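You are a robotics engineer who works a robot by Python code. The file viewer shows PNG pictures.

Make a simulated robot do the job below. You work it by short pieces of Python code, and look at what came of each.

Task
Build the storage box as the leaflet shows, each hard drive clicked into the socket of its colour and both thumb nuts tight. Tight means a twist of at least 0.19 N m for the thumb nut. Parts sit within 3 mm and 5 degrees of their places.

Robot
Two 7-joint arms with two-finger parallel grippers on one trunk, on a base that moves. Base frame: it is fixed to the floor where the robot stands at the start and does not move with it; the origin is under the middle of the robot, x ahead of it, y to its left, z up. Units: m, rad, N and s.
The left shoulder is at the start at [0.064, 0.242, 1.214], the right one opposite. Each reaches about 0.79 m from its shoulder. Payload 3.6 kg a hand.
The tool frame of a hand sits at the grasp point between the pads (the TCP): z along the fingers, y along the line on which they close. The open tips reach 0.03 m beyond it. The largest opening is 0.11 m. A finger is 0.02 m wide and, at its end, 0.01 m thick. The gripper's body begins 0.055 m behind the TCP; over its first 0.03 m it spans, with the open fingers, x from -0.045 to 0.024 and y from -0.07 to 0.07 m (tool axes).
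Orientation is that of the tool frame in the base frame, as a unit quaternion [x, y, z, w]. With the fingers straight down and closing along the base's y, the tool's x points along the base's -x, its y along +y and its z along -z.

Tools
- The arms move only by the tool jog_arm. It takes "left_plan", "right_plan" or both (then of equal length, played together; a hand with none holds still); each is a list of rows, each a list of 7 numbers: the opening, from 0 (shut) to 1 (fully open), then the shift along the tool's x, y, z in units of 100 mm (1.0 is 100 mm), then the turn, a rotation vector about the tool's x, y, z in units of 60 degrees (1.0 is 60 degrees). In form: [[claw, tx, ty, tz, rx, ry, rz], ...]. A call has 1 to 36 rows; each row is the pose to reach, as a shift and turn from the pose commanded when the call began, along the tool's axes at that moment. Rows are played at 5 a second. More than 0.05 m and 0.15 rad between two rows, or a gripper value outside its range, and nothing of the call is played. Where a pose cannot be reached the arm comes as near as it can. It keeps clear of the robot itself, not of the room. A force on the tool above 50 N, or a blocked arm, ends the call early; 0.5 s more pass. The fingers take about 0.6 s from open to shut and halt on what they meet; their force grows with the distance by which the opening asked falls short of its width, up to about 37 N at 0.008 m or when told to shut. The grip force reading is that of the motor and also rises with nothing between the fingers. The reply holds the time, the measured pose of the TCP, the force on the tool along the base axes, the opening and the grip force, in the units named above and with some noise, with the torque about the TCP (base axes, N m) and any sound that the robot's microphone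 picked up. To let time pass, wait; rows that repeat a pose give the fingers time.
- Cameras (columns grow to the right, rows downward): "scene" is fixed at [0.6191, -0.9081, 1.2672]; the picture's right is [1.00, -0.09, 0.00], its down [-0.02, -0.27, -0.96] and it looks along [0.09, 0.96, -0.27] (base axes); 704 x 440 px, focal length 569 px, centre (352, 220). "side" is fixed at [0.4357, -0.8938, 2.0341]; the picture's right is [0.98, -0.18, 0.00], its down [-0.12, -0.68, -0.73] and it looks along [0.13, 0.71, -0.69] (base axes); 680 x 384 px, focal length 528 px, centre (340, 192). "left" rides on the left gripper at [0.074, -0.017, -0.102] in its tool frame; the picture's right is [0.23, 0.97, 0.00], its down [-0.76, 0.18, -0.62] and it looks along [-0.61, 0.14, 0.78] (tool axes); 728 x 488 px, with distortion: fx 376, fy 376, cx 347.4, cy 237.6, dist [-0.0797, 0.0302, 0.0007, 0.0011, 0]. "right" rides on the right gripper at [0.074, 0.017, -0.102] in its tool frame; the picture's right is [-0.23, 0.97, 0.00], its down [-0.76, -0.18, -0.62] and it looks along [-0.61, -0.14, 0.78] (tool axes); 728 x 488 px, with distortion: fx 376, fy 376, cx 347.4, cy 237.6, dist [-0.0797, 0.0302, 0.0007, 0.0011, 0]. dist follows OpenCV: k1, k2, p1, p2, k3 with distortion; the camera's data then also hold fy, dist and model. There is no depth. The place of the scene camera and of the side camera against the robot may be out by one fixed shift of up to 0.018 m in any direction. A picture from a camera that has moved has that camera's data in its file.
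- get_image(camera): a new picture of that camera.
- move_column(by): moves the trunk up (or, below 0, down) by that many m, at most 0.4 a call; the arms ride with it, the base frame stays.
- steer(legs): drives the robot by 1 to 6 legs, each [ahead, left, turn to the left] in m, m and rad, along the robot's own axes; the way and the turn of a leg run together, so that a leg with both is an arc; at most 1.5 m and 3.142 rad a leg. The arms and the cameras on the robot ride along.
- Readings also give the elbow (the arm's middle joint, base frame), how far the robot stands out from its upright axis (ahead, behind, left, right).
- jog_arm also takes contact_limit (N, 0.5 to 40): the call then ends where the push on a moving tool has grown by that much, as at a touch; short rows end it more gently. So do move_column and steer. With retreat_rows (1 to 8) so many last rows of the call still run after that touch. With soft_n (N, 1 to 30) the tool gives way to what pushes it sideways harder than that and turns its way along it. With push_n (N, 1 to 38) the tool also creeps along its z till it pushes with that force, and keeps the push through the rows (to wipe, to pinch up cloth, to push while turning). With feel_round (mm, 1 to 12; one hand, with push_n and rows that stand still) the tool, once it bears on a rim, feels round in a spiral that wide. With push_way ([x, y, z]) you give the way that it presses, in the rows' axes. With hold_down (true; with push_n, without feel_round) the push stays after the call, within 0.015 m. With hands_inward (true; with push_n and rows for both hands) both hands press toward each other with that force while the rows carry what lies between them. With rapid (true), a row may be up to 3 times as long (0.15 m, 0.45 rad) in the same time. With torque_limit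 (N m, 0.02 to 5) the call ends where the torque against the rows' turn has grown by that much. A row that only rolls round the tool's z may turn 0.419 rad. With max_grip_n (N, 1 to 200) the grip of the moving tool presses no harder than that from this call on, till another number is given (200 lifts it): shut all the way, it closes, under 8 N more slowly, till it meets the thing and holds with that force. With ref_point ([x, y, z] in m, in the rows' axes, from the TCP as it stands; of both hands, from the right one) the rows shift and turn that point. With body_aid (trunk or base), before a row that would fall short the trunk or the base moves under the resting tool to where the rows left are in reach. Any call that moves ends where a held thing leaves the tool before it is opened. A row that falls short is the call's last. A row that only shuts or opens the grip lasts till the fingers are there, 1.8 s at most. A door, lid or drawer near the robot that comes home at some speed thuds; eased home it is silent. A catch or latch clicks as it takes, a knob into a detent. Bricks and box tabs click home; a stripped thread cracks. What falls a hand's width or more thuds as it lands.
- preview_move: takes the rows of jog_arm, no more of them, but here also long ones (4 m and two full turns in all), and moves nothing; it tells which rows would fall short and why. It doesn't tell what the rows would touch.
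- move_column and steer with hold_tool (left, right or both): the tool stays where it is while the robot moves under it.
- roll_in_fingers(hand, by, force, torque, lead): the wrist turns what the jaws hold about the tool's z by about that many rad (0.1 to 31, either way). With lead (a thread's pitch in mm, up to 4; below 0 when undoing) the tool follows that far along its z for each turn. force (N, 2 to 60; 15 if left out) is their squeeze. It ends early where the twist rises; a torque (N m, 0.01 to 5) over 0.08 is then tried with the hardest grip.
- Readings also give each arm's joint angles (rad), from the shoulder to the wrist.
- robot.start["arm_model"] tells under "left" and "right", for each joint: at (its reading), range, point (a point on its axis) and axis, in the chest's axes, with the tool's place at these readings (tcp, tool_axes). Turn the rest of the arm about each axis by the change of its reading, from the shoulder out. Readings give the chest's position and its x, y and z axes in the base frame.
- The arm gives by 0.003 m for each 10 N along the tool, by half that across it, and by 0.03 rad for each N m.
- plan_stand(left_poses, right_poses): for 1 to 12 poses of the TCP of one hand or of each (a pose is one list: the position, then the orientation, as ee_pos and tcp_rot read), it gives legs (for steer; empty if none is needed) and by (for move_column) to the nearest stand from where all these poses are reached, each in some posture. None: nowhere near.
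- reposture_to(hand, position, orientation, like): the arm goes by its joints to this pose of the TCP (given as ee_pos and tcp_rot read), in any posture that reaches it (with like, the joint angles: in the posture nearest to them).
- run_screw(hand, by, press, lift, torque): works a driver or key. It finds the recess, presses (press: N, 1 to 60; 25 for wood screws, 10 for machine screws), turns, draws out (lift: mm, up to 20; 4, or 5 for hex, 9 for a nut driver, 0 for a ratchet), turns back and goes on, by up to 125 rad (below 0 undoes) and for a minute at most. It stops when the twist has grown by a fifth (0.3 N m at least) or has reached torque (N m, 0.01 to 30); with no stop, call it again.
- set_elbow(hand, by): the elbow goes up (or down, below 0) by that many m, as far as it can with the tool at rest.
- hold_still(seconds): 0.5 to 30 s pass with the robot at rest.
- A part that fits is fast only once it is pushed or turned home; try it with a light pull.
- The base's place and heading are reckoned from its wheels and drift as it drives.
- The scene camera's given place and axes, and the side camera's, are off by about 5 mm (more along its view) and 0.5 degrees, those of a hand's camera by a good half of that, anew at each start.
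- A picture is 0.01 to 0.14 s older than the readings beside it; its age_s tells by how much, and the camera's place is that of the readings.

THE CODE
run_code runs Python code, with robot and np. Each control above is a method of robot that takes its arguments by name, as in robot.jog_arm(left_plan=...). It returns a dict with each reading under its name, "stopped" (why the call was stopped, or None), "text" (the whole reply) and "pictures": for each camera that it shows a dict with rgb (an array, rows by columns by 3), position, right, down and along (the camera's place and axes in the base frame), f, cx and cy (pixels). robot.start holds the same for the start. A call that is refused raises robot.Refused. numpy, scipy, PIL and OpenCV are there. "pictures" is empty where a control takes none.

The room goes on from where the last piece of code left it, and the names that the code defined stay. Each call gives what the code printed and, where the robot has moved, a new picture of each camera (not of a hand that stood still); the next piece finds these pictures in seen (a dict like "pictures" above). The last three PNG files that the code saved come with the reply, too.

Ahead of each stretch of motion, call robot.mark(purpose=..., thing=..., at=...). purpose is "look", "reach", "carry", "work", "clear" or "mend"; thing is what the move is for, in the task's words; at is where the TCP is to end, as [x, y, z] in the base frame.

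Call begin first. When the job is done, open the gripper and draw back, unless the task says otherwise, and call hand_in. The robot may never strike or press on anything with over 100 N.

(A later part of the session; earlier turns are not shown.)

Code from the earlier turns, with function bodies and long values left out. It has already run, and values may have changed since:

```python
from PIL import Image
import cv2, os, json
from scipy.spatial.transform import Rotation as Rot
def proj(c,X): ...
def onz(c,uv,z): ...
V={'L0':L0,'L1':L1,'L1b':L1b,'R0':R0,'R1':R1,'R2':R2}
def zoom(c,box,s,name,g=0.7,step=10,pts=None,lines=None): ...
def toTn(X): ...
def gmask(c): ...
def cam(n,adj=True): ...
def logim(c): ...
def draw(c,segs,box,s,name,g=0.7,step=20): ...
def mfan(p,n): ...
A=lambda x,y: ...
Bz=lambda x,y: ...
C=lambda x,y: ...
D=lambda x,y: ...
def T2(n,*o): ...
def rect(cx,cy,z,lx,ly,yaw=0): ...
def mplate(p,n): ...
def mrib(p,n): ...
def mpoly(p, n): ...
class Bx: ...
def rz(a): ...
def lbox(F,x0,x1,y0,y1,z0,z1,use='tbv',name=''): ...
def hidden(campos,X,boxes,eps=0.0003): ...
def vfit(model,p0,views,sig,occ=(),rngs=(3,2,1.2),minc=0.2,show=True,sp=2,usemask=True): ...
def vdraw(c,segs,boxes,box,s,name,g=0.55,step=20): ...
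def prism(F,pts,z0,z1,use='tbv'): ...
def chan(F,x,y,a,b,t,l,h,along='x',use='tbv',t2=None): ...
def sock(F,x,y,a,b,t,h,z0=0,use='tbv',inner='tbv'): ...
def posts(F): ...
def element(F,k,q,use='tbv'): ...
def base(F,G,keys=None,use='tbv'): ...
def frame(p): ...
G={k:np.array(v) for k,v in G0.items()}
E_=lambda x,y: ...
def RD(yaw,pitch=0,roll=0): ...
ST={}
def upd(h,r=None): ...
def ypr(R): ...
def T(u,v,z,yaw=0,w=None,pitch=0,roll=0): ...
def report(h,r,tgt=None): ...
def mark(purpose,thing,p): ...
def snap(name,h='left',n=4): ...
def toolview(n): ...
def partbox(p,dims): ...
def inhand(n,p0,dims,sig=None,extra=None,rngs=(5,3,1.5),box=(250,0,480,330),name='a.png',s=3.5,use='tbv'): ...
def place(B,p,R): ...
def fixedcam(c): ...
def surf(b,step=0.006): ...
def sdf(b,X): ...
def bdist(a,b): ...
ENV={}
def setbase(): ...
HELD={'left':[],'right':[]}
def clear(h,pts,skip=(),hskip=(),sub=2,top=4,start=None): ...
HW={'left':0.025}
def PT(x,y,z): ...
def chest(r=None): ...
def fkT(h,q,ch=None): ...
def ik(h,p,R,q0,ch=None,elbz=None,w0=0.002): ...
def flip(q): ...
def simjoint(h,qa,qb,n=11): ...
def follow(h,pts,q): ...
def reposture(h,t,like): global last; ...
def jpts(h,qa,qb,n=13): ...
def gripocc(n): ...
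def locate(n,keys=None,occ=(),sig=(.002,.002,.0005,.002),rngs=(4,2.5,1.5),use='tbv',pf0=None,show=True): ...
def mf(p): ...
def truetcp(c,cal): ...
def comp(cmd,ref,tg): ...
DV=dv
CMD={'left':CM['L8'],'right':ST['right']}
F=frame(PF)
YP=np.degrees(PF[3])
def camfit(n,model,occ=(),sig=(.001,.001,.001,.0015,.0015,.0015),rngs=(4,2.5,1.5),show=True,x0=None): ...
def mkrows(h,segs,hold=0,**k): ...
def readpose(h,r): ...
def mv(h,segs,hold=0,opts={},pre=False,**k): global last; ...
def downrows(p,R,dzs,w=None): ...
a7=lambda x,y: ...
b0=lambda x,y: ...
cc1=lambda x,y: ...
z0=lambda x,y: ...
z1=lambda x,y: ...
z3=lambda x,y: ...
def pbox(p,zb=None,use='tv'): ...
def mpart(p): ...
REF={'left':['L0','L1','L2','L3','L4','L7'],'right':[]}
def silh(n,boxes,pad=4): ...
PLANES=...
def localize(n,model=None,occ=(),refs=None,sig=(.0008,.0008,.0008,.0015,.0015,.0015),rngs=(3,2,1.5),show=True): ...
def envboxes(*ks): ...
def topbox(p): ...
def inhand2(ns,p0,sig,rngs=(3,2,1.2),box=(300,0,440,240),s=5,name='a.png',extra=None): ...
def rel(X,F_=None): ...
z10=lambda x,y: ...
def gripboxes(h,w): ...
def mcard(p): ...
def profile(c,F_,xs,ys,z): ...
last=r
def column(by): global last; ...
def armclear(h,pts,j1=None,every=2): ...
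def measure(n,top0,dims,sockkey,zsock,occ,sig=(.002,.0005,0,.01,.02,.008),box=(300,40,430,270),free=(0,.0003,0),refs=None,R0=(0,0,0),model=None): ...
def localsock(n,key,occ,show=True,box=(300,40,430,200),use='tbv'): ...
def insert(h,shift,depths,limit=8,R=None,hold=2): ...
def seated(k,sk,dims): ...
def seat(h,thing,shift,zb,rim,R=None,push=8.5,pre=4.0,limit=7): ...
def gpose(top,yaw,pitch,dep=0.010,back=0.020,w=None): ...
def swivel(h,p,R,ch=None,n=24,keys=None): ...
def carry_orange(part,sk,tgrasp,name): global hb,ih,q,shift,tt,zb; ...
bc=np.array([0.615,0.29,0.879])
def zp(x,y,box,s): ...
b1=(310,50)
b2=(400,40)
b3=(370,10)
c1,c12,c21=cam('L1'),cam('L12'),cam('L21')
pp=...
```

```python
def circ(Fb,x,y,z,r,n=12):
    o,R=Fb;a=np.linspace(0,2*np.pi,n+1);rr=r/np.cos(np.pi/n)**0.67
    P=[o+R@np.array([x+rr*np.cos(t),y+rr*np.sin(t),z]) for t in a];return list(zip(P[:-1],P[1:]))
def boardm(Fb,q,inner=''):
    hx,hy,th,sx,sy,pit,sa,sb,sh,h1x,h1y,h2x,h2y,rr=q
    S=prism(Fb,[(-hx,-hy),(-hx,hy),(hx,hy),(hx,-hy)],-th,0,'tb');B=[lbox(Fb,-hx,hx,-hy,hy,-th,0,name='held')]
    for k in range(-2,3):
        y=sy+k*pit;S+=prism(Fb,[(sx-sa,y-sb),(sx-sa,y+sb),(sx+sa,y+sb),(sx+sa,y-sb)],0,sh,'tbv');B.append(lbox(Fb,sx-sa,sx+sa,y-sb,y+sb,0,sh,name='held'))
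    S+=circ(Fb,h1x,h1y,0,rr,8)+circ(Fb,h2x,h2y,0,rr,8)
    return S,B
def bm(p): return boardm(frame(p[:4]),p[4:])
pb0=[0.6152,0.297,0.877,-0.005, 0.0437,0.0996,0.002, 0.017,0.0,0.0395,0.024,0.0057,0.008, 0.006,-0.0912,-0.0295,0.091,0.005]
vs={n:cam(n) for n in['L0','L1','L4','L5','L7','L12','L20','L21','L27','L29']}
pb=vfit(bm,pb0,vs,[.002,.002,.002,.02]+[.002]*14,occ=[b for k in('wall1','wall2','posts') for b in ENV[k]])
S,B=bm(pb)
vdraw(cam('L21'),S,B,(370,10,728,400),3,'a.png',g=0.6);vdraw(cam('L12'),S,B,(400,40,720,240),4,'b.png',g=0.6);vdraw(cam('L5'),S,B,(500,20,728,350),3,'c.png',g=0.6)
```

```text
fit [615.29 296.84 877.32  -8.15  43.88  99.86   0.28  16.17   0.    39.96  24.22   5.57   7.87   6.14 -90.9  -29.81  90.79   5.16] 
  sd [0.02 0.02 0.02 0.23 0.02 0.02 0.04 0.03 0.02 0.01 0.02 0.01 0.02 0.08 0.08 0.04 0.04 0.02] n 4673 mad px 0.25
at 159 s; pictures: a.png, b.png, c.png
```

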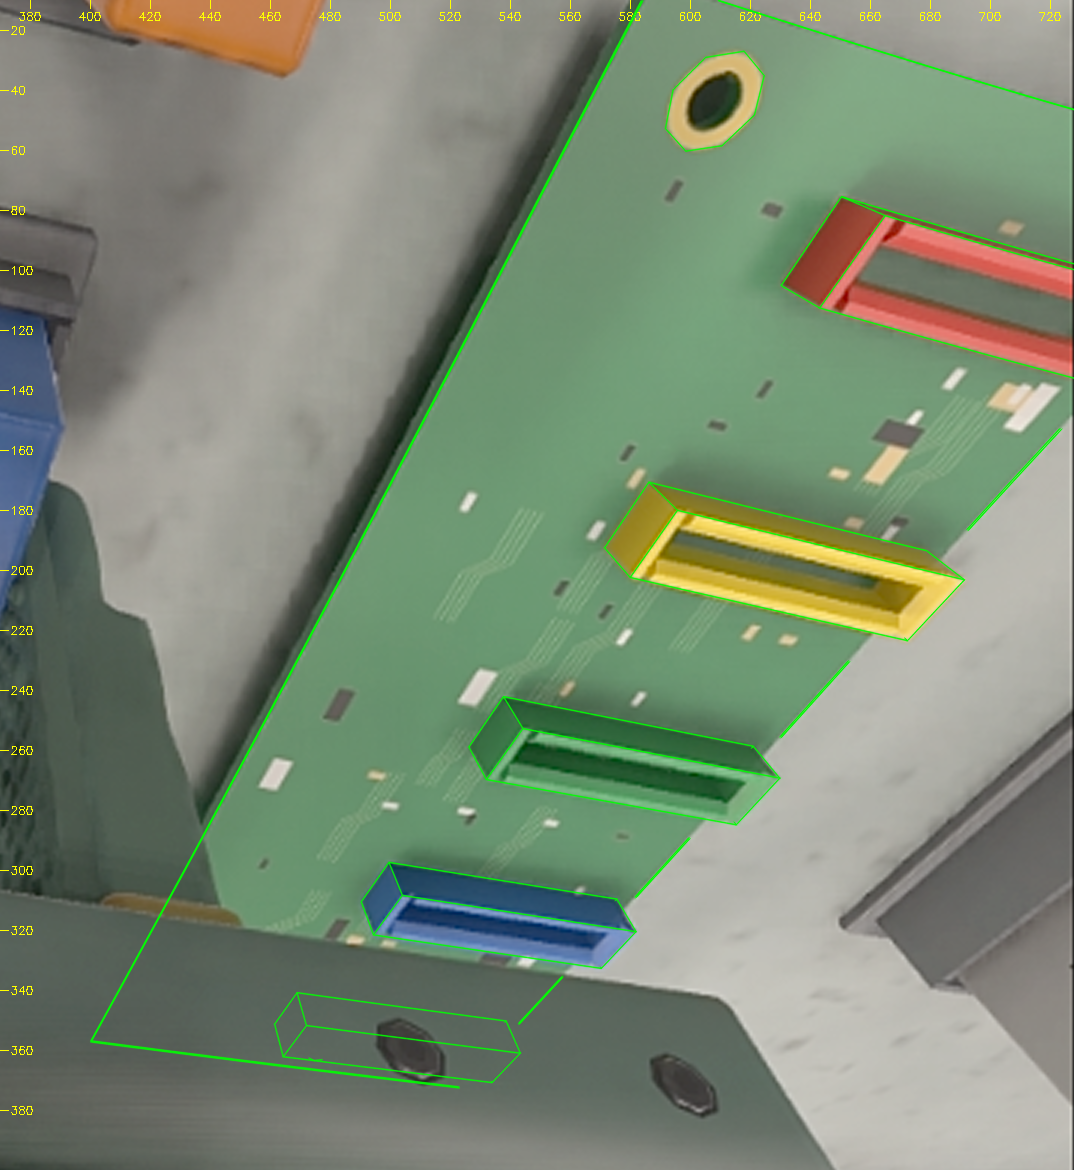

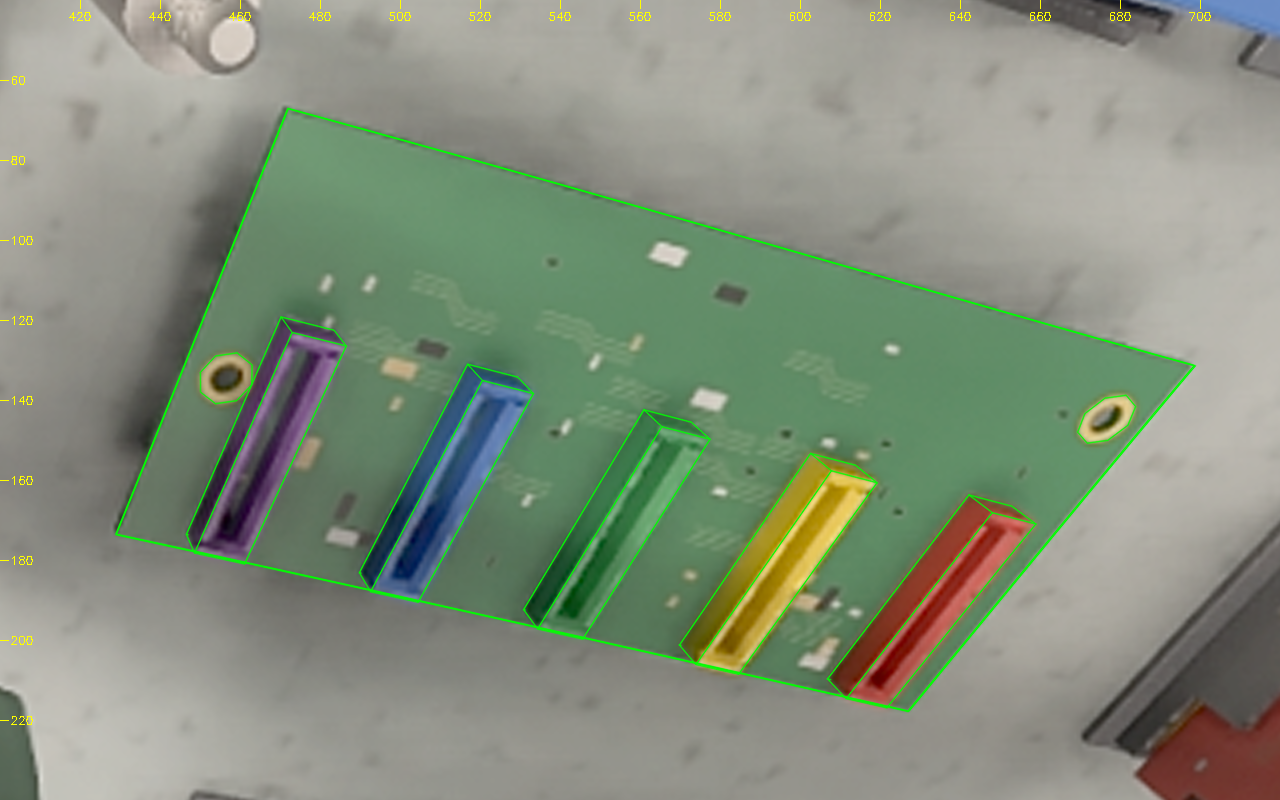

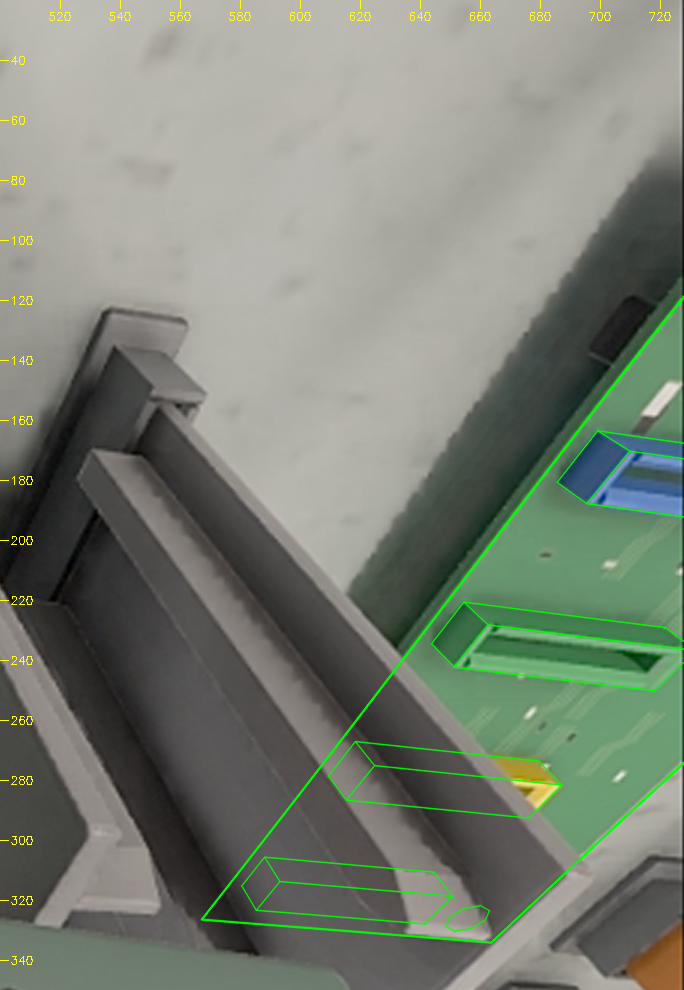

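```python
pins=np.array([[0.6029,-0.1024,0.883],[0.5693,0.0784,0.883]])
for n in V:
    if V[n].get('hand')!='left' or n not in DV: continue
    c=cam(n);P=proj(c,pins);d=np.linalg.norm(pins-c['position'],axis=1);m=gmask(c)
    s=''
    for p,dd in zip(P,d):
        ok=0<p[0]<727 and 0<p[1]<487 and m[int(p[1]),int(p[0])]
        s+='  %s %.3f'%(np.round(p).astype(int),dd) if ok else '  ---'
    print(n,s)
zoom(V['L3'],(100,0,728,400),2,'a.png',g=0.6,step=40)
zoom(V['L10'],(100,0,728,400),2,'b.png',g=0.6,step=40)
```

```text
L0   ---  [254 202] 0.509
L1   [ 83 121] 0.539  [228  82] 0.448
L2   ---  [517 123] 0.352
L3   ---  [449 108] 0.376
L4   ---  ---
L5   ---  ---
L6   ---  ---
L7   ---  ---
L8   [455 144] 0.256  [720 157] 0.355
L9   [472 167] 0.225  ---
L10   [375  81] 0.318  [599  95] 0.379
L12   [26 21] 0.346  [305  25] 0.277
L15   [425 133] 0.226  [722 146] 0.320
L16   [433 140] 0.216  ---
L17   [434 141] 0.214  ---
L18   [436 144] 0.211  ---
L19   [387  69] 0.350  [593  80] 0.412
L20   ---  ---
L21   ---  ---
L22   ---  ---
L23   ---  ---
L24   ---  [471 176] 0.188
L25   ---  ---
L26   [631  85] 0.179  ---
L27   ---  ---
L28   [516 145] 0.230  ---
L29   ---  ---
L30   [484 210] 0.245  ---
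at 159 s; pictures: a.png, b.png
```

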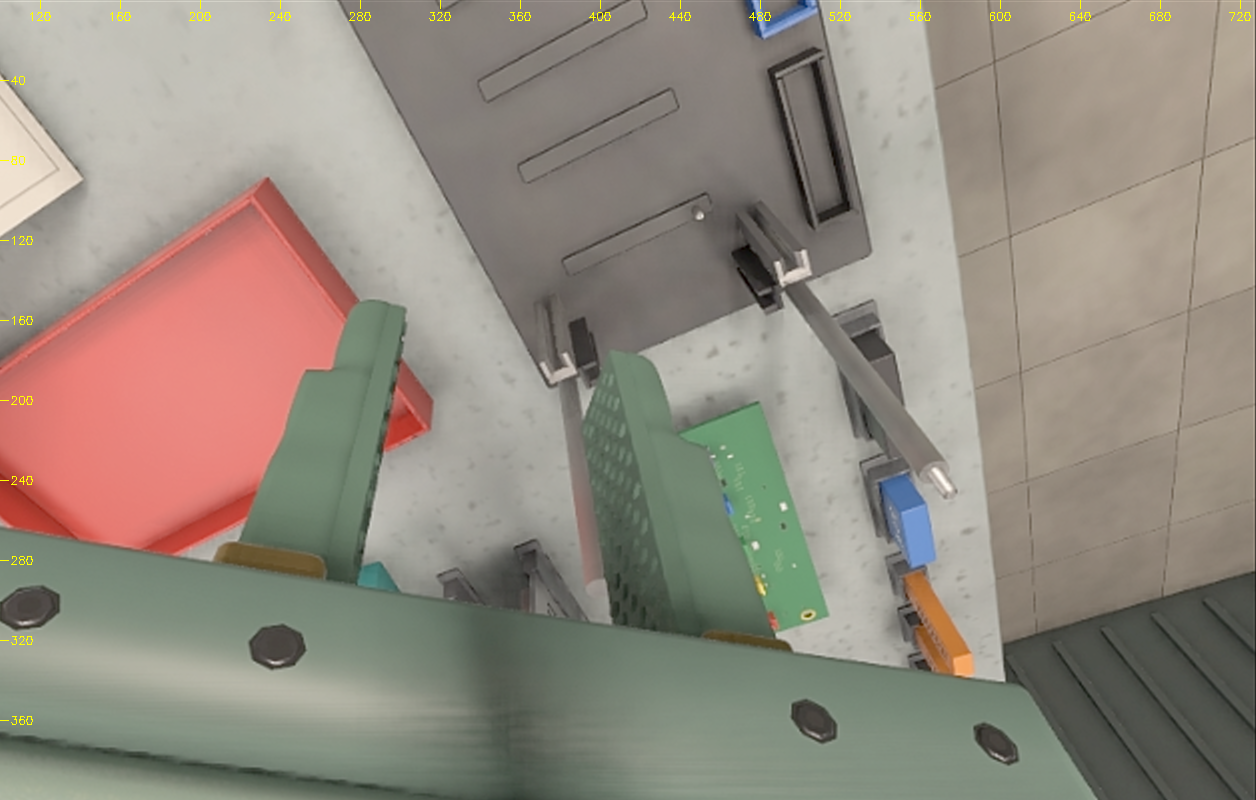

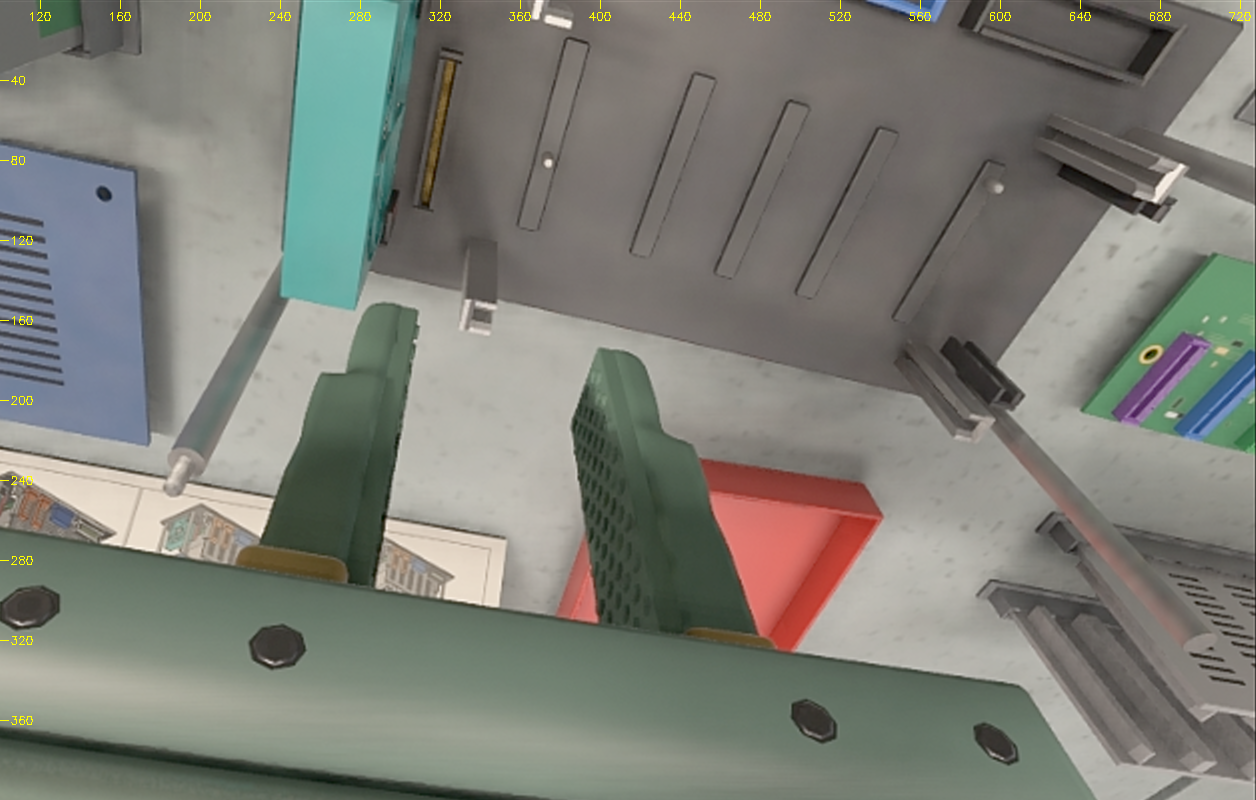

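```python
def tiles(items,half=14,s=9,name='a.png',g=0.6,ncol=5,S=None,B=()):
    T_=[]
    for n,X in items:
        c=cam(n);p=np.round(proj(c,X)).astype(int);box=(p[0]-half,p[1]-half,p[0]+half,p[1]+half)
        z=zoom(c,box,s,None,g=g,step=10) if S is None else vdraw(c,S,list(B),box,s,None,g=g,step=10)
        cv2.putText(z,n,(z.shape[1]-45,z.shape[0]-6),0,0.5,(255,0,255),1);T_.append(z)
    while len(T_)%ncol: T_.append(T_[0]*0)
    Image.fromarray(np.vstack([np.hstack(T_[i:i+ncol]) for i in range(0,len(T_),ncol)])).save(name)
pR=pins[0]-[0,0,.004];pL=pins[1]-[0,0,.004]
tiles([(n,pR) for n in['L1','L8','L9','L10','L12','L15','L18','L26','L28','L30']],name='a.png')
tiles([(n,pL) for n in['L1','L2','L3','L8','L10','L12','L19','L24','L15','L0']],name='b.png')
```

```text
at 159 s; pictures: a.png, b.png
```

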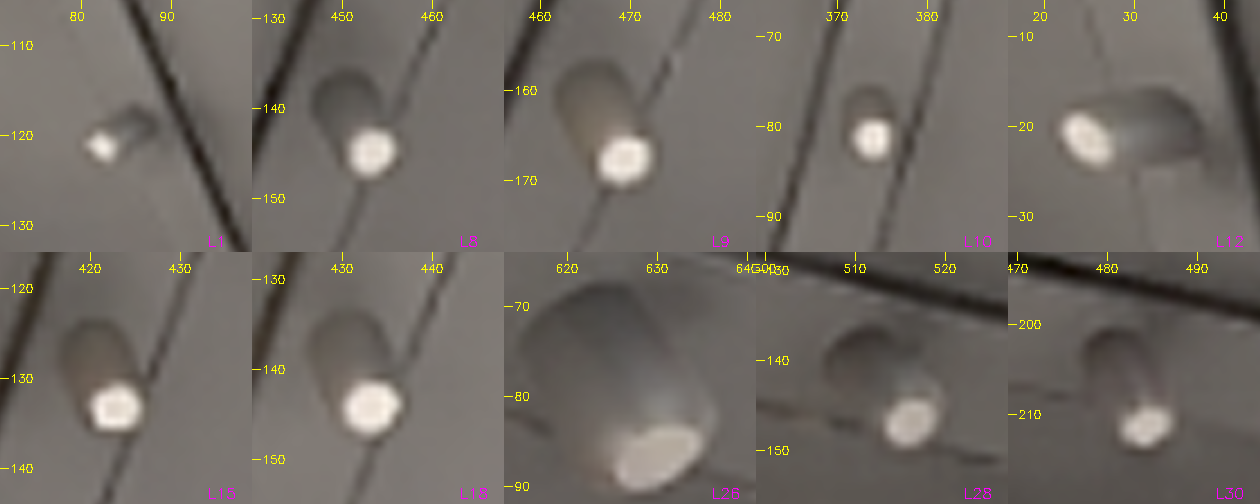

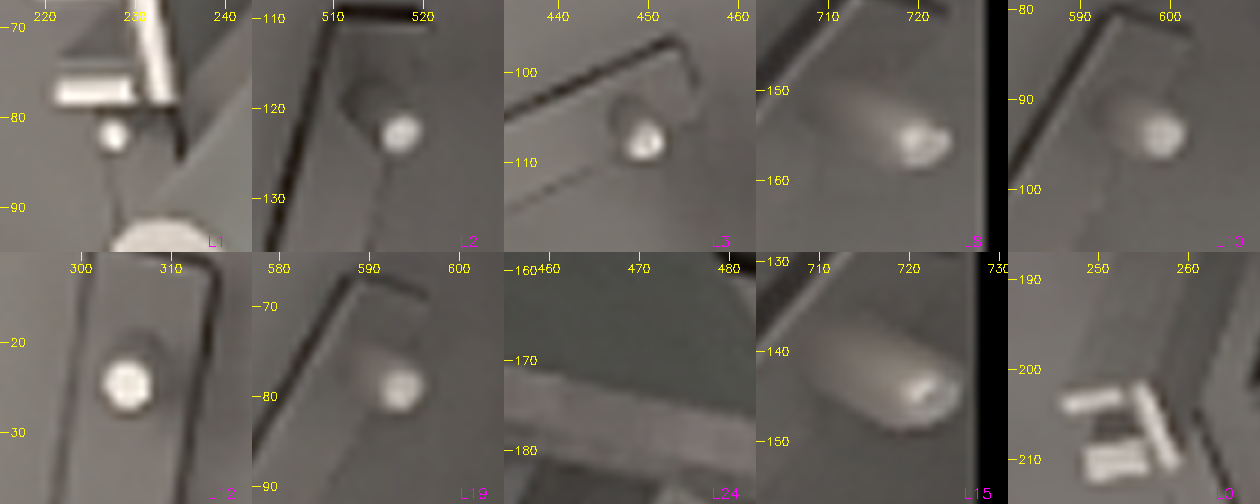

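```python
def blob(n,p,r=4):
    im=V[n]['rgb'].astype(float).mean(2);p=np.array(p,float)
    for _ in range(3):
        x,y=np.round(p).astype(int);w=im[y-r:y+r+1,x-r:x+r+1];lo,hi=np.percentile(w,25),np.percentile(w,97);a=np.clip((w-(lo+0.35*(hi-lo)))/(0.5*(hi-lo)),0,1)
        yy,xx=np.mgrid[y-r:y+r+1,x-r:x+r+1];p=np.array([(a*xx).sum(),(a*yy).sum()])/a.sum()
    return p
oR={'L1':(82.5,121),'L8':(453,145),'L9':(469.5,167.5),'L10':(374,81),'L12':(25,21),'L15':(423,133.5),'L18':(433,144.5),'L28':(516,147),'L30':(484.5,211.5)}
oL={'L1':(227.5,82),'L2':(517.5,123),'L3':(449.6,108),'L10':(599.5,94),'L12':(305,25),'L19':(593.5,79)}
pinR=T2('R',*[(cam(n),blob(n,p)) for n,p in oR.items()]);pinL=T2('L',*[(cam(n),blob(n,p,3)) for n,p in oL.items()])
print(rel(pinR),rel(pinL),np.linalg.norm(pinR-pinL),np.hypot(pb[13]-pb[15],pb[14]-pb[16]))
def ribm(p):
    x,y,hx,hy,h,y1,y2=p;S=[];B=[]
    for d in(-y2,-y1,0,y1,y2):
        S+=prism(F,[(x-hx,y+d-hy),(x-hx,y+d+hy),(x+hx,y+d+hy),(x+hx,y+d-hy)],0,h,'tb');B.append(lbox(F,x-hx,x+hx,y+d-hy,y+d+hy,0,h))
    return S,B
c=cam('L10');print([rel(onz(c,zp(x,y,(100,0),2),0.8725)) for x,y in[(577,40),(529,230),(705,74),(640,256),(798,102),(726,277),(887,129),(804,297),(995,162),(900,322)]])
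```

```text
R [ 0.6035 -0.1034  0.8829] [array([ 0.2, -0. ]), array([-0. , -0.1]), array([ 0.2, -0.1]), array([-0.3,  0. ]), array([-0.1,  0.1]), array([ 0.1, -0. ]), array([0.2, 0.1]), array([-0.2,  0. ]), array([0.1, 0.1])]
L [0.569  0.0786 0.8829] [array([ 0.2, -0.1]), array([-0.1,  0.1]), array([-0. , -0.1]), array([0. , 0.1]), array([-0.3, -0. ]), array([0.1, 0. ])]
[ 21.12 -71.01  12.82] [-14.89 110.68  12.83] 0.1852222550394741 0.1852060134543783
[array([-22.37, -71.13,   2.43]), array([ 52.98, -69.69,   2.43]), array([-22.95, -20.05,   2.43]), array([ 52.81, -19.34,   2.43]), array([-22.64,  19.39,   2.43]), array([52.78, 21.55,  2.43]), array([-22.51,  59.04,   2.43]), array([53.  , 60.49,  2.43]), array([-22.5 , 110.  ,   2.43]), array([ 53.24, 111.08,   2.43])]
at 159 s; pictures: none, as the robot has not moved
```

```python
vs={n:cam(n) for n in['L1','L2','L3','L8','L9','L10','L12','L15','L18','L19']}
pr=vfit(ribm,[0.015,0.02,0.038,0.004,0.002,0.04,0.091],vs,[.002]*7,minc=0.12,occ=ENV['posts']+ENV['s_wf']+ENV['s_wb'])
seated('or2s','or2',(.012,.024,.082));HELD['left']=[];HW['left']=0
ENV['board']=bm(pb)[1];FB=frame(pb[:4]);YB=np.degrees(pb[3])
gb=FB[0]+FB[1]@[0.004,0,0.031+0.0012];print(gb,YB)
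pc,R=CMD['left'];print(pc,ypr(R),last['left_joint angles'],toTn(last['left_elbow']),last['left_force'] if 'left_force' in last else list(last))
s1=[downrows(pc,R,[-3.5,-7.5]),0.023,[(pc+[0,0,.06],R,.023),(pc+[.008,.015,.115],RD(-85),.024),T(0.56,0.06,1.105,-50,.026),T(0.605,0.22,1.105,-12,.028),T(gb[0],gb[1]-0.004,1.02,YB,.028),T(gb[0],gb[1],0.96,YB,.028),T(gb[0],gb[1],gb[2]+0.012,YB,.028)]]
mv('left',s1,pre=True);rows,pts=mkrows('left',s1);clear('left',pts[3:],start=pts[2],top=6);armclear('left',pts)
```

```text
fit [15.19 19.86 37.06  4.12  2.67 39.94 90.89] 
  sd [0.02 0.01 0.02 0.01 0.02 0.01 0.01] n 3823 mad px 0.38
[0.6193 0.2968 0.9095] -0.4670990158071066
[ 0.5097 -0.0727  0.9432] [-90.4728   0.       0.    ] [0.606, 0.44, -1.089, 1.967, 1.539, -2.267, 0.695] [0.4574 0.2052 1.0935] ['stopped', 'text', 'time_s', 'left_ee_pos', 'left_tcp_rot', 'left_wrist_force', 'left_mean force', 'left_moment', 'left_width', 'left_gripper_force', 'left_joint angles', 'left_elbow', 'right_ee_pos', 'right_tcp_rot', 'right_wrist_force', 'right_mean force', 'right_moment', 'right_width', 'right_gripper_force', 'right_joint angles', 'right_elbow', "left joints allow a turn about the tool's z of", 'trunk travel left (down, up)', 'robot x, y, heading', 'stands out', 'chest position', 'chest axes', 'heard', 'pictures']
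24 every row is in reach
clearance: [(('tip', 'or2s'), np.float64(5.2), 1), (('finger', 'or2s'), np.float64(5.8), 0), (('tip', 'board'), np.float64(10.0), 20), (('finger', 'or1s'), np.float64(19.0), 0), (('tip', 'or1s'), np.float64(20.4), 0), (('tip', 's_wf'), np.float64(30.9), 0)]
arm clearance 37 ('posts', 0) end q [ 0.55  1.33 -1.06  1.67  1.62 -1.26  0.96] elbow [0.4   0.417 1.257]
at 159 s; pictures: scene, side
```

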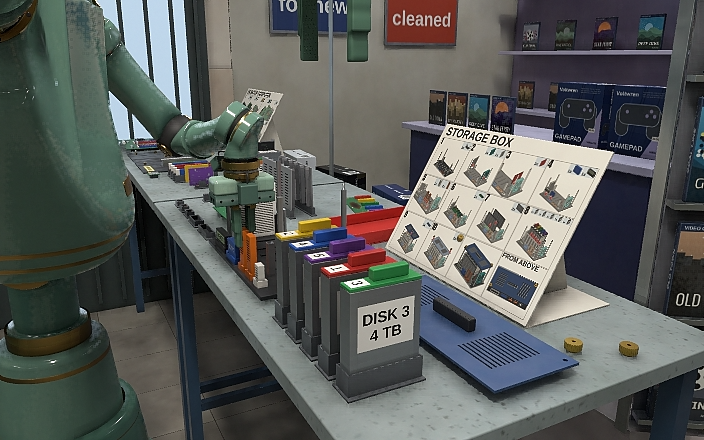

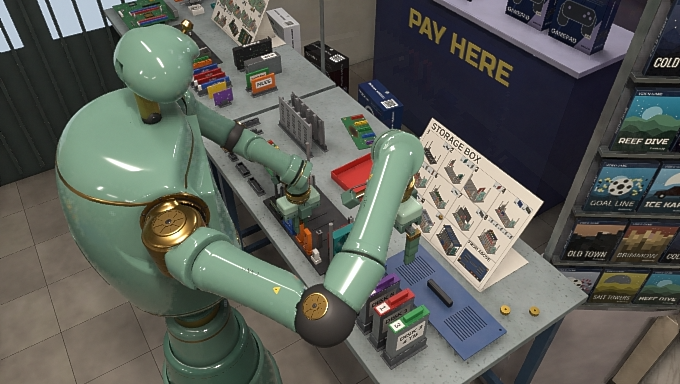

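```python
swivel('left',gb,RD(YB));swivel('left',PT(0.019,0.0199,0.038),RD(YP))
mark('clear','orange stick',pc+[0,0,.06])
r=mv('left',[downrows(pc,R,[-3.5,-7.5]),0.023,[(pc+[0,0,.06],R,.023)]])
mark('reach','green backplane board',gb)
r=mv('left',[[(pc+[.008,.015,.115],RD(-85),.024),T(0.56,0.06,1.105,-50,.026),T(0.605,0.22,1.105,-12,.028),T(gb[0],gb[1]-0.004,1.02,YB,.028),T(gb[0],gb[1],0.96,YB,.028),T(gb[0],gb[1],gb[2]+0.012,YB,.028)]])
print(r['left_joint angles'],toTn(r['left_elbow']))
```

```text
0 [0.551 0.268 1.379] 113 wall1 | 20 [0.519 0.328 1.369] 113 wall1 | 40 [0.478 0.376 1.34 ] 113 wall1 | 59 [0.435 0.406 1.295] 113 wall1 | 80 [0.395 0.414 1.24 ] 113 wall1 | 100 [0.361 0.4   1.181] 113 wall1 | 119 [0.339 0.365 1.126] 113 wall1 | 140 [0.331 0.313 1.081] 113 wall1 | 160 [0.338 0.251 1.051] 103 posts | 180 [0.358 0.186 1.041] 71 posts | 
0 [0.546 0.014 1.381] 108 posts | 20 [0.57  0.08  1.371] 108 posts | 40 [0.579 0.144 1.341] 105 posts | 59 [0.571 0.198 1.295] 92 posts | 80 [0.549 0.235 1.239] 69 posts | 100 [0.514 0.251 1.179] 41 posts | 119 [0.471 0.245 1.123] 13 posts | 140 [0.425 0.216 1.077] 1 posts | 160 [0.382 0.168 1.048] 21 posts | 180 [0.346 0.108 1.037] 51 posts | 
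t=160.6 left p=[ 510.3  -72.6 1003.5] ypr=[-90.47  -0.2   -0.16] F=[ 0.8  0.8 -0.7] M=[ 0.02 -0.01  0.01] w=0.023 gf=0.0 stopped=None
   miss mm=[0.52 0.01 0.29] mrad=[-3.6 -2.8  0.1] ee-cam=[-1.9  1.3  0.3]
t=165.2 left p=[617.7 297.3 923.5] ypr=[-0.37 -0.09  0.14] F=[-0.2 -0.6  0.9] M=[0.04 0.01 0.02] w=0.0272 gf=0.1 stopped=None
   miss mm=[-1.58  0.47  1.95] mrad=[-2.5 -1.6  1.6] ee-cam=[-0.5  0.1  0.5]
[0.485, 1.339, -0.993, 1.691, 1.611, -1.26, 0.963] [0.3972 0.4191 1.2587]
at 165 s; pictures: scene, left, side
```

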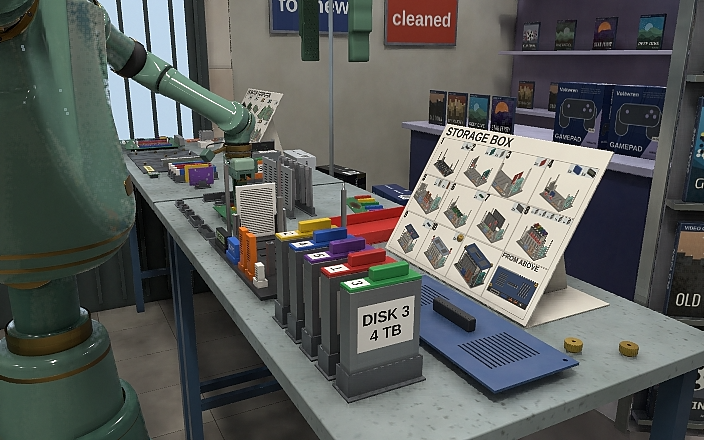

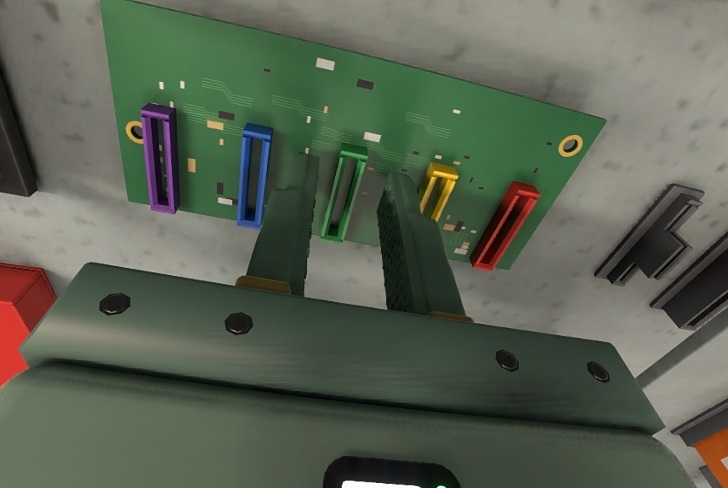

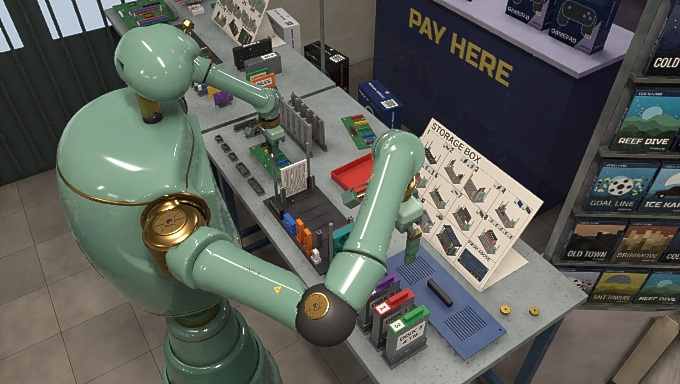

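```python
snap('L31',n=6);pb[6]=0.0025
def bm_top(p):
    S,B=bm(p);return [s for i,s in enumerate(S) if not 4<=i<8],B
tt=localize('L31',bm_top(pb))
print('tcp in board frame',rel(tt[0],FB),'want',rel(gb,FB))
S,B=bm(pb);vdraw(cam('L31'),S,B+gripocc('L31'),(90,0,620,280),2.5,'a.png',g=0.6)
print(PLANES,REF)
```

```text
L31 adj [-0.79  0.17  0.59  0.3   1.85  0.96] matches [43, 63, 18, 4, 27, 15] edges (522, np.float64(0.3))
  true tcp [618.29 296.84 923.1 ] [-0.35 -0.05  0.03] true-cmd [-1.    0.04  1.57] [-0.6 -0.9  2. ]
tcp in board frame [ 3.    0.03 45.77] want [ 4.  -0.  32.2]
[(None, (0.45, 0.98, -0.7, 0.56), 0.0007, 0.8), (0.8715, (0.53, 0.67, -0.14, 0.12), 0.0005, 0.75), (0.878, (0.55, 0.68, 0.14, 0.39), 0.0005, 0.8)] {'left': ['L0', 'L1', 'L2', 'L3', 'L4', 'L7'], 'right': []}
at 165 s; pictures: a.png
```

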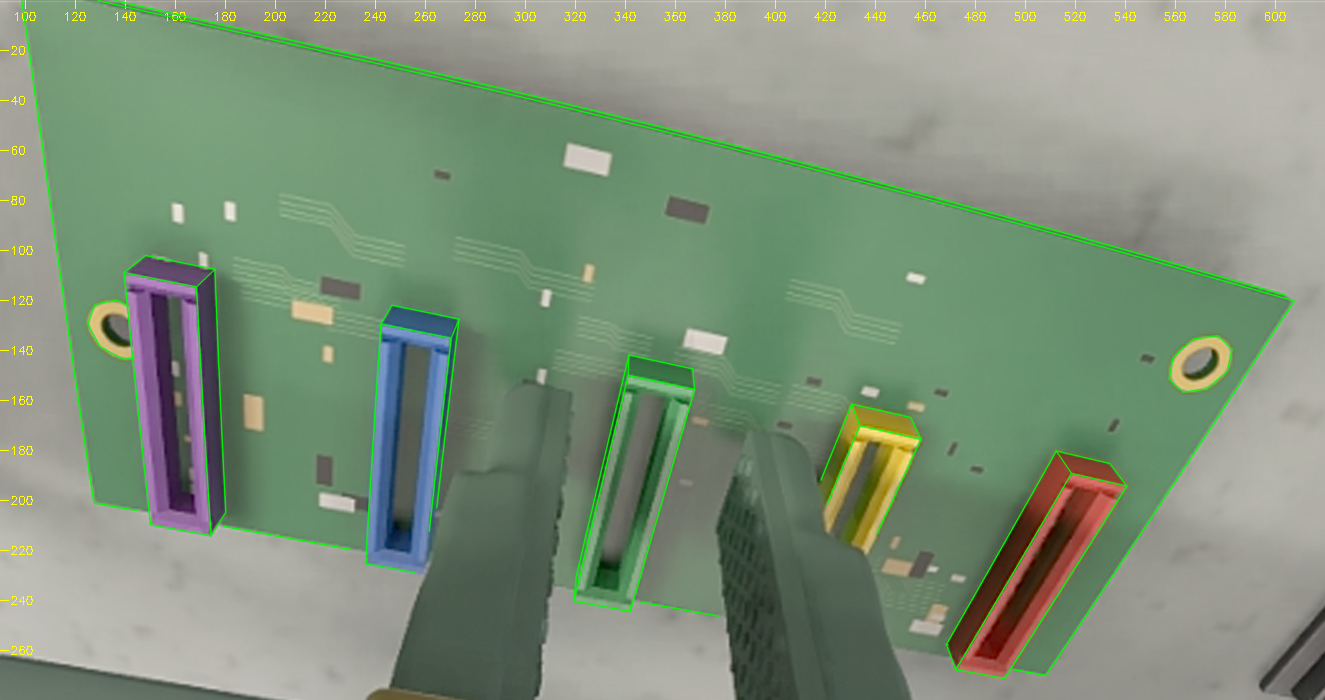

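```python
pc,R=CMD['left'];p1=pc+[0.001,0,0]
r=mv('left',[downrows(p1,R,[6,11,13.9])],hold=1,opts=dict(contact_limit=5))
if not r['stopped']:
    snap('L32',n=3);tt=localize('L32',bm_top(pb));print(rel(tt[0],FB))
    if rel(tt[0],FB)[2]<33.2:
        r=mv('left',[0.0],hold=1)
        snap('L33',n=6);tt=localize('L33',bm_top(pb));print(rel(tt[0],FB))
```

```text
t=166.2 left p=[619.9 297.4 908.9] ypr=[-0.32 -0.01  0.04] F=[-1.  -0.1  3.1] M=[ 0.04  0.   -0.01] w=0.0272 gf=0.3 stopped=None
   miss mm=[-0.41  0.6   1.27] mrad=[-0.6 -0.1  2.6] ee-cam=[ 0.4 -1.1  0.1]
L32 adj [-0.69 -0.07 -0.38 -1.46 -0.33 -0.08] matches [33, 50, 13, 3, 22, 8] edges (531, np.float64(0.29))
  true tcp [619.91 296.66 909.26] [-0.33 -0.09  0.03] true-cmd [-0.38 -0.14  1.64] [-0.6 -1.6  2.5]
[ 4.62 -0.14 31.94]
t=167.1 left p=[620.  297.3 909.3] ypr=[-0.31  0.05 -0.01] F=[-0.3  0.8  3.5] M=[-0.    0.04 -0.01] w=0.0099 gf=37.4 stopped=None
   miss mm=[-0.27  0.5   1.72] mrad=[0.3 0.8 2.7] ee-cam=[ 0.3 -1.1  0.1]
   ['left_mean force: [-1.23, -0.15, 4.25]', 'right_mean force: [0.03, -0.5, -0.42]']
L33 adj [-0.98 -0.31 -0.55 -1.76  0.25 -0.35] matches [41, 58, 10, 3, 27, 14] edges (506, np.float64(0.29))
  true tcp [619.84 296.29 909.72] [-0.28 -0.05 -0.04] true-cmd [-0.45 -0.52  2.1 ] [ 0.6 -0.9  3.2]
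[ 4.55 -0.51 32.4 ]
at 167 s; pictures: scene, left, side
```

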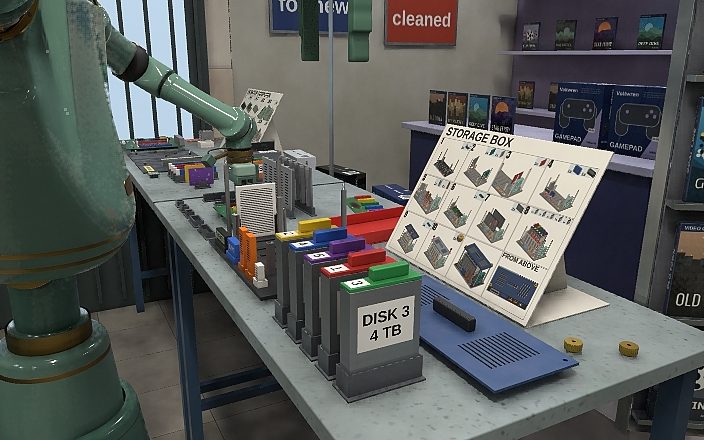

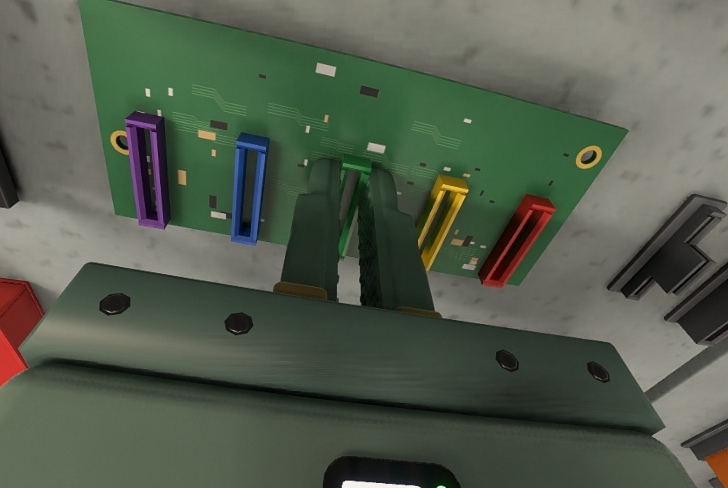

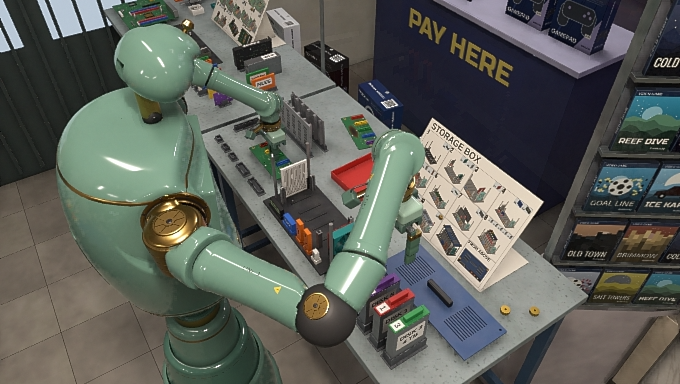

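```python
def pose6(p): return (np.array(p[:3]),Rot.from_rotvec(p[3:6]).as_matrix())
def inhandF(n,modelF,F0,sig=(.002,.002,.002,.02,.02,.02),occ=None,**k):
    """fit the frame of a held part in the tool frame; modelF(frame)->(S,B)"""
    c=toolview(n);h=V[n]['hand'];w=V[n]['width']
    oc=[b for b in gripboxes(h,w) if b.name in('tip','finger','mount','body')]+(occ or [])
    fr=lambda p:(F0[0]+p[:3],Rot.from_rotvec(p[3:6]).as_matrix()@F0[1])
    c=dict(c);c['extra']=[]
    p=vfit(lambda p:modelF(fr(p)),np.zeros(6),{n:c},sig,occ=oc,**k);return fr(p)
def toF(tt,Fh): M=tt[1].as_matrix();return (tt[0]+M@Fh[0],M@Fh[1])
def fromF(tt,Fw): M=tt[1].as_matrix();return (M.T@(Fw[0]-tt[0]),M.T@Fw[1])
def boardF(Fb):
    S,B=boardm(Fb,pb[4:]);return [s for i,s in enumerate(S) if not 4<=i<8],B
FH=inhandF('L33',boardF,fromF(tt,FB));print(FH[0]*1e3,FH[1].round(4))
HELD['left']=boardF(FH)[1];HW['left']=0.011;ENV.pop('board');PLANES.pop(2)
FT=(PT(0.01495,0.01989,0.0055),F[1])
def tcp_for(Fw,Fh): M=Fw[1]@Fh[1].T;return Fw[0]-M@Fh[0],Rot.from_matrix(M)
pt,Rt=tcp_for(FT,FH);print(pt,ypr(Rt))
pc,R=CMD['left']
s1=[([(pc+[0,0,.006],R,None),(pc+[0,0,.02],R,None)],dict(raw=True)),[(pc+[0,0,.10],R,None),T(0.616,0.28,1.10,YB),T(0.606,0.20,1.112,YB),T(pt[0],0.03,1.112,YP),(pt+[0,0.003,.175],Rt,None),(pt+[0,0,.12],Rt,None),(pt+[0,0,.068],Rt,None)]]
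mv('left',s1,pre=True);rows,pts=mkrows('left',s1);clear('left',pts,top=6);armclear('left',pts)
```

```text
fit [-0.06 -0.02  0.01 -0.67 -0.84 -0.64] 
  sd [0.02 0.02 0.03 0.58 1.05 0.37] n 612 mad px 0.26
[ 4.5225  0.4877 32.397 ] [[-1.     -0.0025 -0.    ]
 [-0.0025  1.     -0.    ]
 [ 0.     -0.     -1.    ]]
[ 0.6026 -0.013   0.908 ] [-0.3276 -0.0019  0.0017]
19 every row is in reach
clearance: [(('held', 's_wf'), np.float64(9.0), 18), (('held', 's_wb'), np.float64(10.5), 18), (('held', 'table'), np.float64(18.1), 0), (('held', 'posts'), np.float64(20.3), 14), (('tip', 'table'), np.float64(22.0), 0), (('held', 'filter'), np.float64(23.6), 16)]
arm clearance 62 ('posts', 18) end q [ 0.83  0.65 -1.13  1.85  1.65 -2.02  1.96] elbow [0.501 0.258 1.16 ]
at 167 s; pictures: scene, side
```

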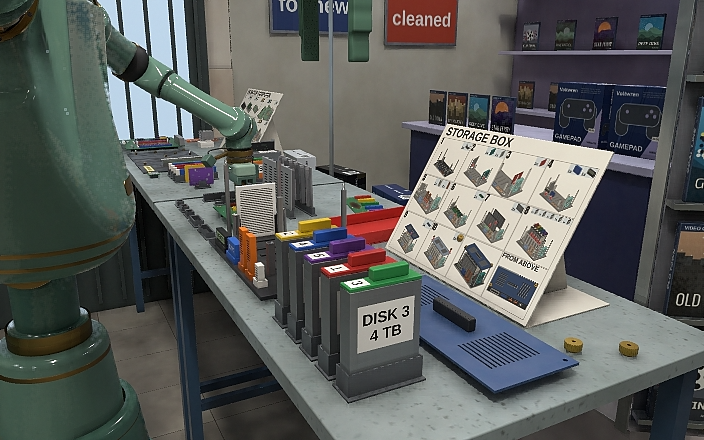

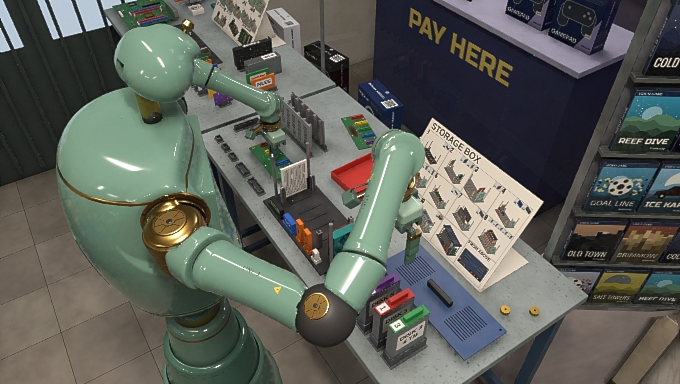

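```python
mark('carry','green backplane board',pt)
r=mv('left',[([(pc+[0,0,.006],R,None),(pc+[0,0,.02],R,None)],dict(raw=True)),[(pc+[0,0,.08],R,None)]])
snap('L34',n=3);FH2=inhandF('L34',boardF,FH);dv=Rot.from_matrix(FH2[1]@FH[1].T).magnitude();print(dv,FH2[0]*1e3)
if dv<0.015 and r['left_width']>0.008:
    FH=FH2;pt,Rt=tcp_for(FT,FH)
    r=mv('left',[[T(0.616,0.28,1.10,YB),T(0.606,0.20,1.112,YB),T(pt[0],0.03,1.112,YP),(pt+[0,0.003,.175],Rt,None),(pt+[0,0,.12],Rt,None),(pt+[0,0,.068],Rt,None)]])
    print(r['left_joint angles'],toTn(r['left_elbow']))
```

```text
t=168.6 left p=[621.4 297.4 987.1] ypr=[-0.39 -0.1   0.09] F=[-0.6  0.2 -1.1] M=[ 0.01 -0.03 -0.02] w=0.0099 gf=36.9 stopped=None
   miss mm=[ 1.15  0.59 -0.53] mrad=[-1.5 -1.7  1.3] ee-cam=[-1.5  1.7  0.5]
fit [-0.01 -0.03 -0.01 -0.46 -0.12 -0.52] 
  sd [0.02 0.02 0.03 0.56 0.97 0.37] n 611 mad px 0.23
0.0006991718579667697 [ 4.5133  0.4627 32.3825]
t=172.3 left p=[603.  -14.7 975.8] ypr=[-0.34 -0.02  0.03] F=[-0.7 -0.1 -0.3] M=[ 0.   -0.02  0.  ] w=0.0099 gf=37.4 stopped=None
   miss mm=[ 0.44 -1.8  -0.13] mrad=[-0.  -0.5  0.3] ee-cam=[-0.8  0.2  0.1]
[0.789, 0.632, -1.066, 1.855, 1.644, -2.079, 1.974] [0.4956 0.2521 1.1498]
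at 172 s; pictures: scene, left, side
```

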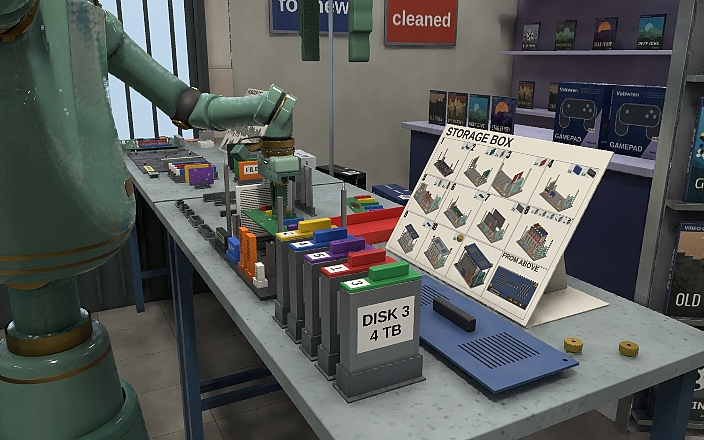

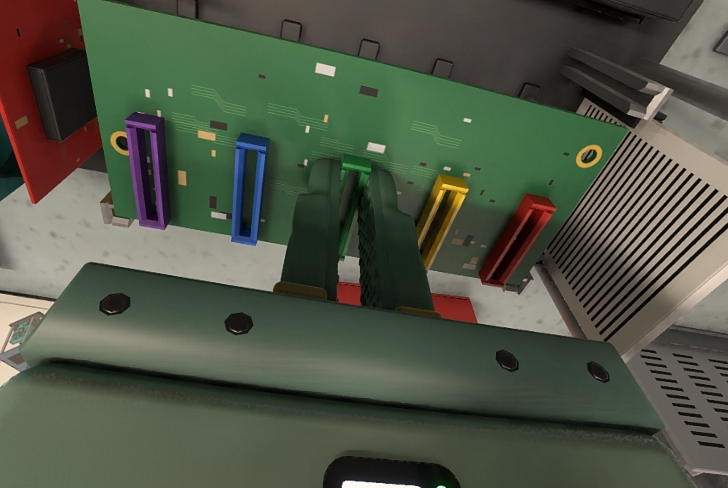

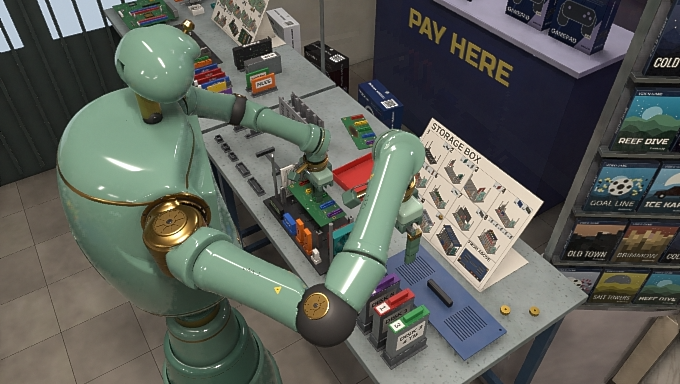

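```python
def basem():
    S,B=base(F,G);s,b=ribm(pr);return S+s,B+b
OCC=lambda ks:[b for k in ks for b in ENV[k]]
SEATED=['fan','filter','red','bat','disp','white','or1s','or2s']
def measureF(n,modelF,Fh,FT,model,occ,h='left',box=(0,0,728,330),s=1.9,refs=None,sig=(.002,.002,.002,.02,.02,.02),**k):
    snap(n,h,n=6);Fh=inhandF(n,modelF,Fh,sig=sig);hb=modelF(Fh)[1];V[n]['extra']=silh(n,hb,pad=3)
    tt=localize(n,model,place(hb,*ST[h])+occ,refs=refs,**k);Fw=toF(tt,Fh);S,B=modelF(Fw)
    vdraw(cam(n),model[0]+S,model[1]+B+occ+gripocc(n),box,s,'a.png',g=0.6,step=40)
    print('part - target mm',np.round(FT[1].T@(Fw[0]-FT[0])*1e3,2),'rot mrad',np.round(Rot.from_matrix(Fw[1]@FT[1].T).as_rotvec()*1e3,1))
    return tt,Fh,Fw
tt,FH,Fw=measureF('L35',boardF,FH,FT,basem(),OCC(SEATED))
pc,R=CMD['left'];rows,pts=mkrows('left',[[(pc-[0,0,.07],R,None)]]);armclear('left',pts);clear('left',pts,top=6)
```

```text
fit [ 0.04 -0.02  0.01  0.6   3.25 -3.2 ] 
  sd [0.02 0.02 0.03 0.52 0.97 0.35] n 607 mad px 0.25
L35 adj [ 0.06  0.18 -0.1   0.18  1.18  0.35] matches [5, 5] edges (332, np.float64(0.32))
  true tcp [603.03 -14.5  975.99] [-0.31  0.   -0.03] true-cmd [ 0.46 -1.58  0.04] [ 1.  -0.1  0.8]
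part - target mm [ 0.43 -1.57 68.04] rot mrad [0.4 3.2 4. ]
arm clearance 9 ('posts', 3) end q [ 0.67  0.57 -1.06  1.69  1.41 -1.88  1.77] elbow [0.472 0.244 1.122]
clearance: [(('held', 'plate'), np.float64(0.9), 3), (('held', 's_wf'), np.float64(3.4), 1), (('held', 's_wb'), np.float64(3.5), 1), (('tip', 'plate'), np.float64(4.9), 3), (('held', 'table'), np.float64(12.6), 3), (('tip', 'table'), np.float64(16.5), 3)]
at 172 s; pictures: a.png
```

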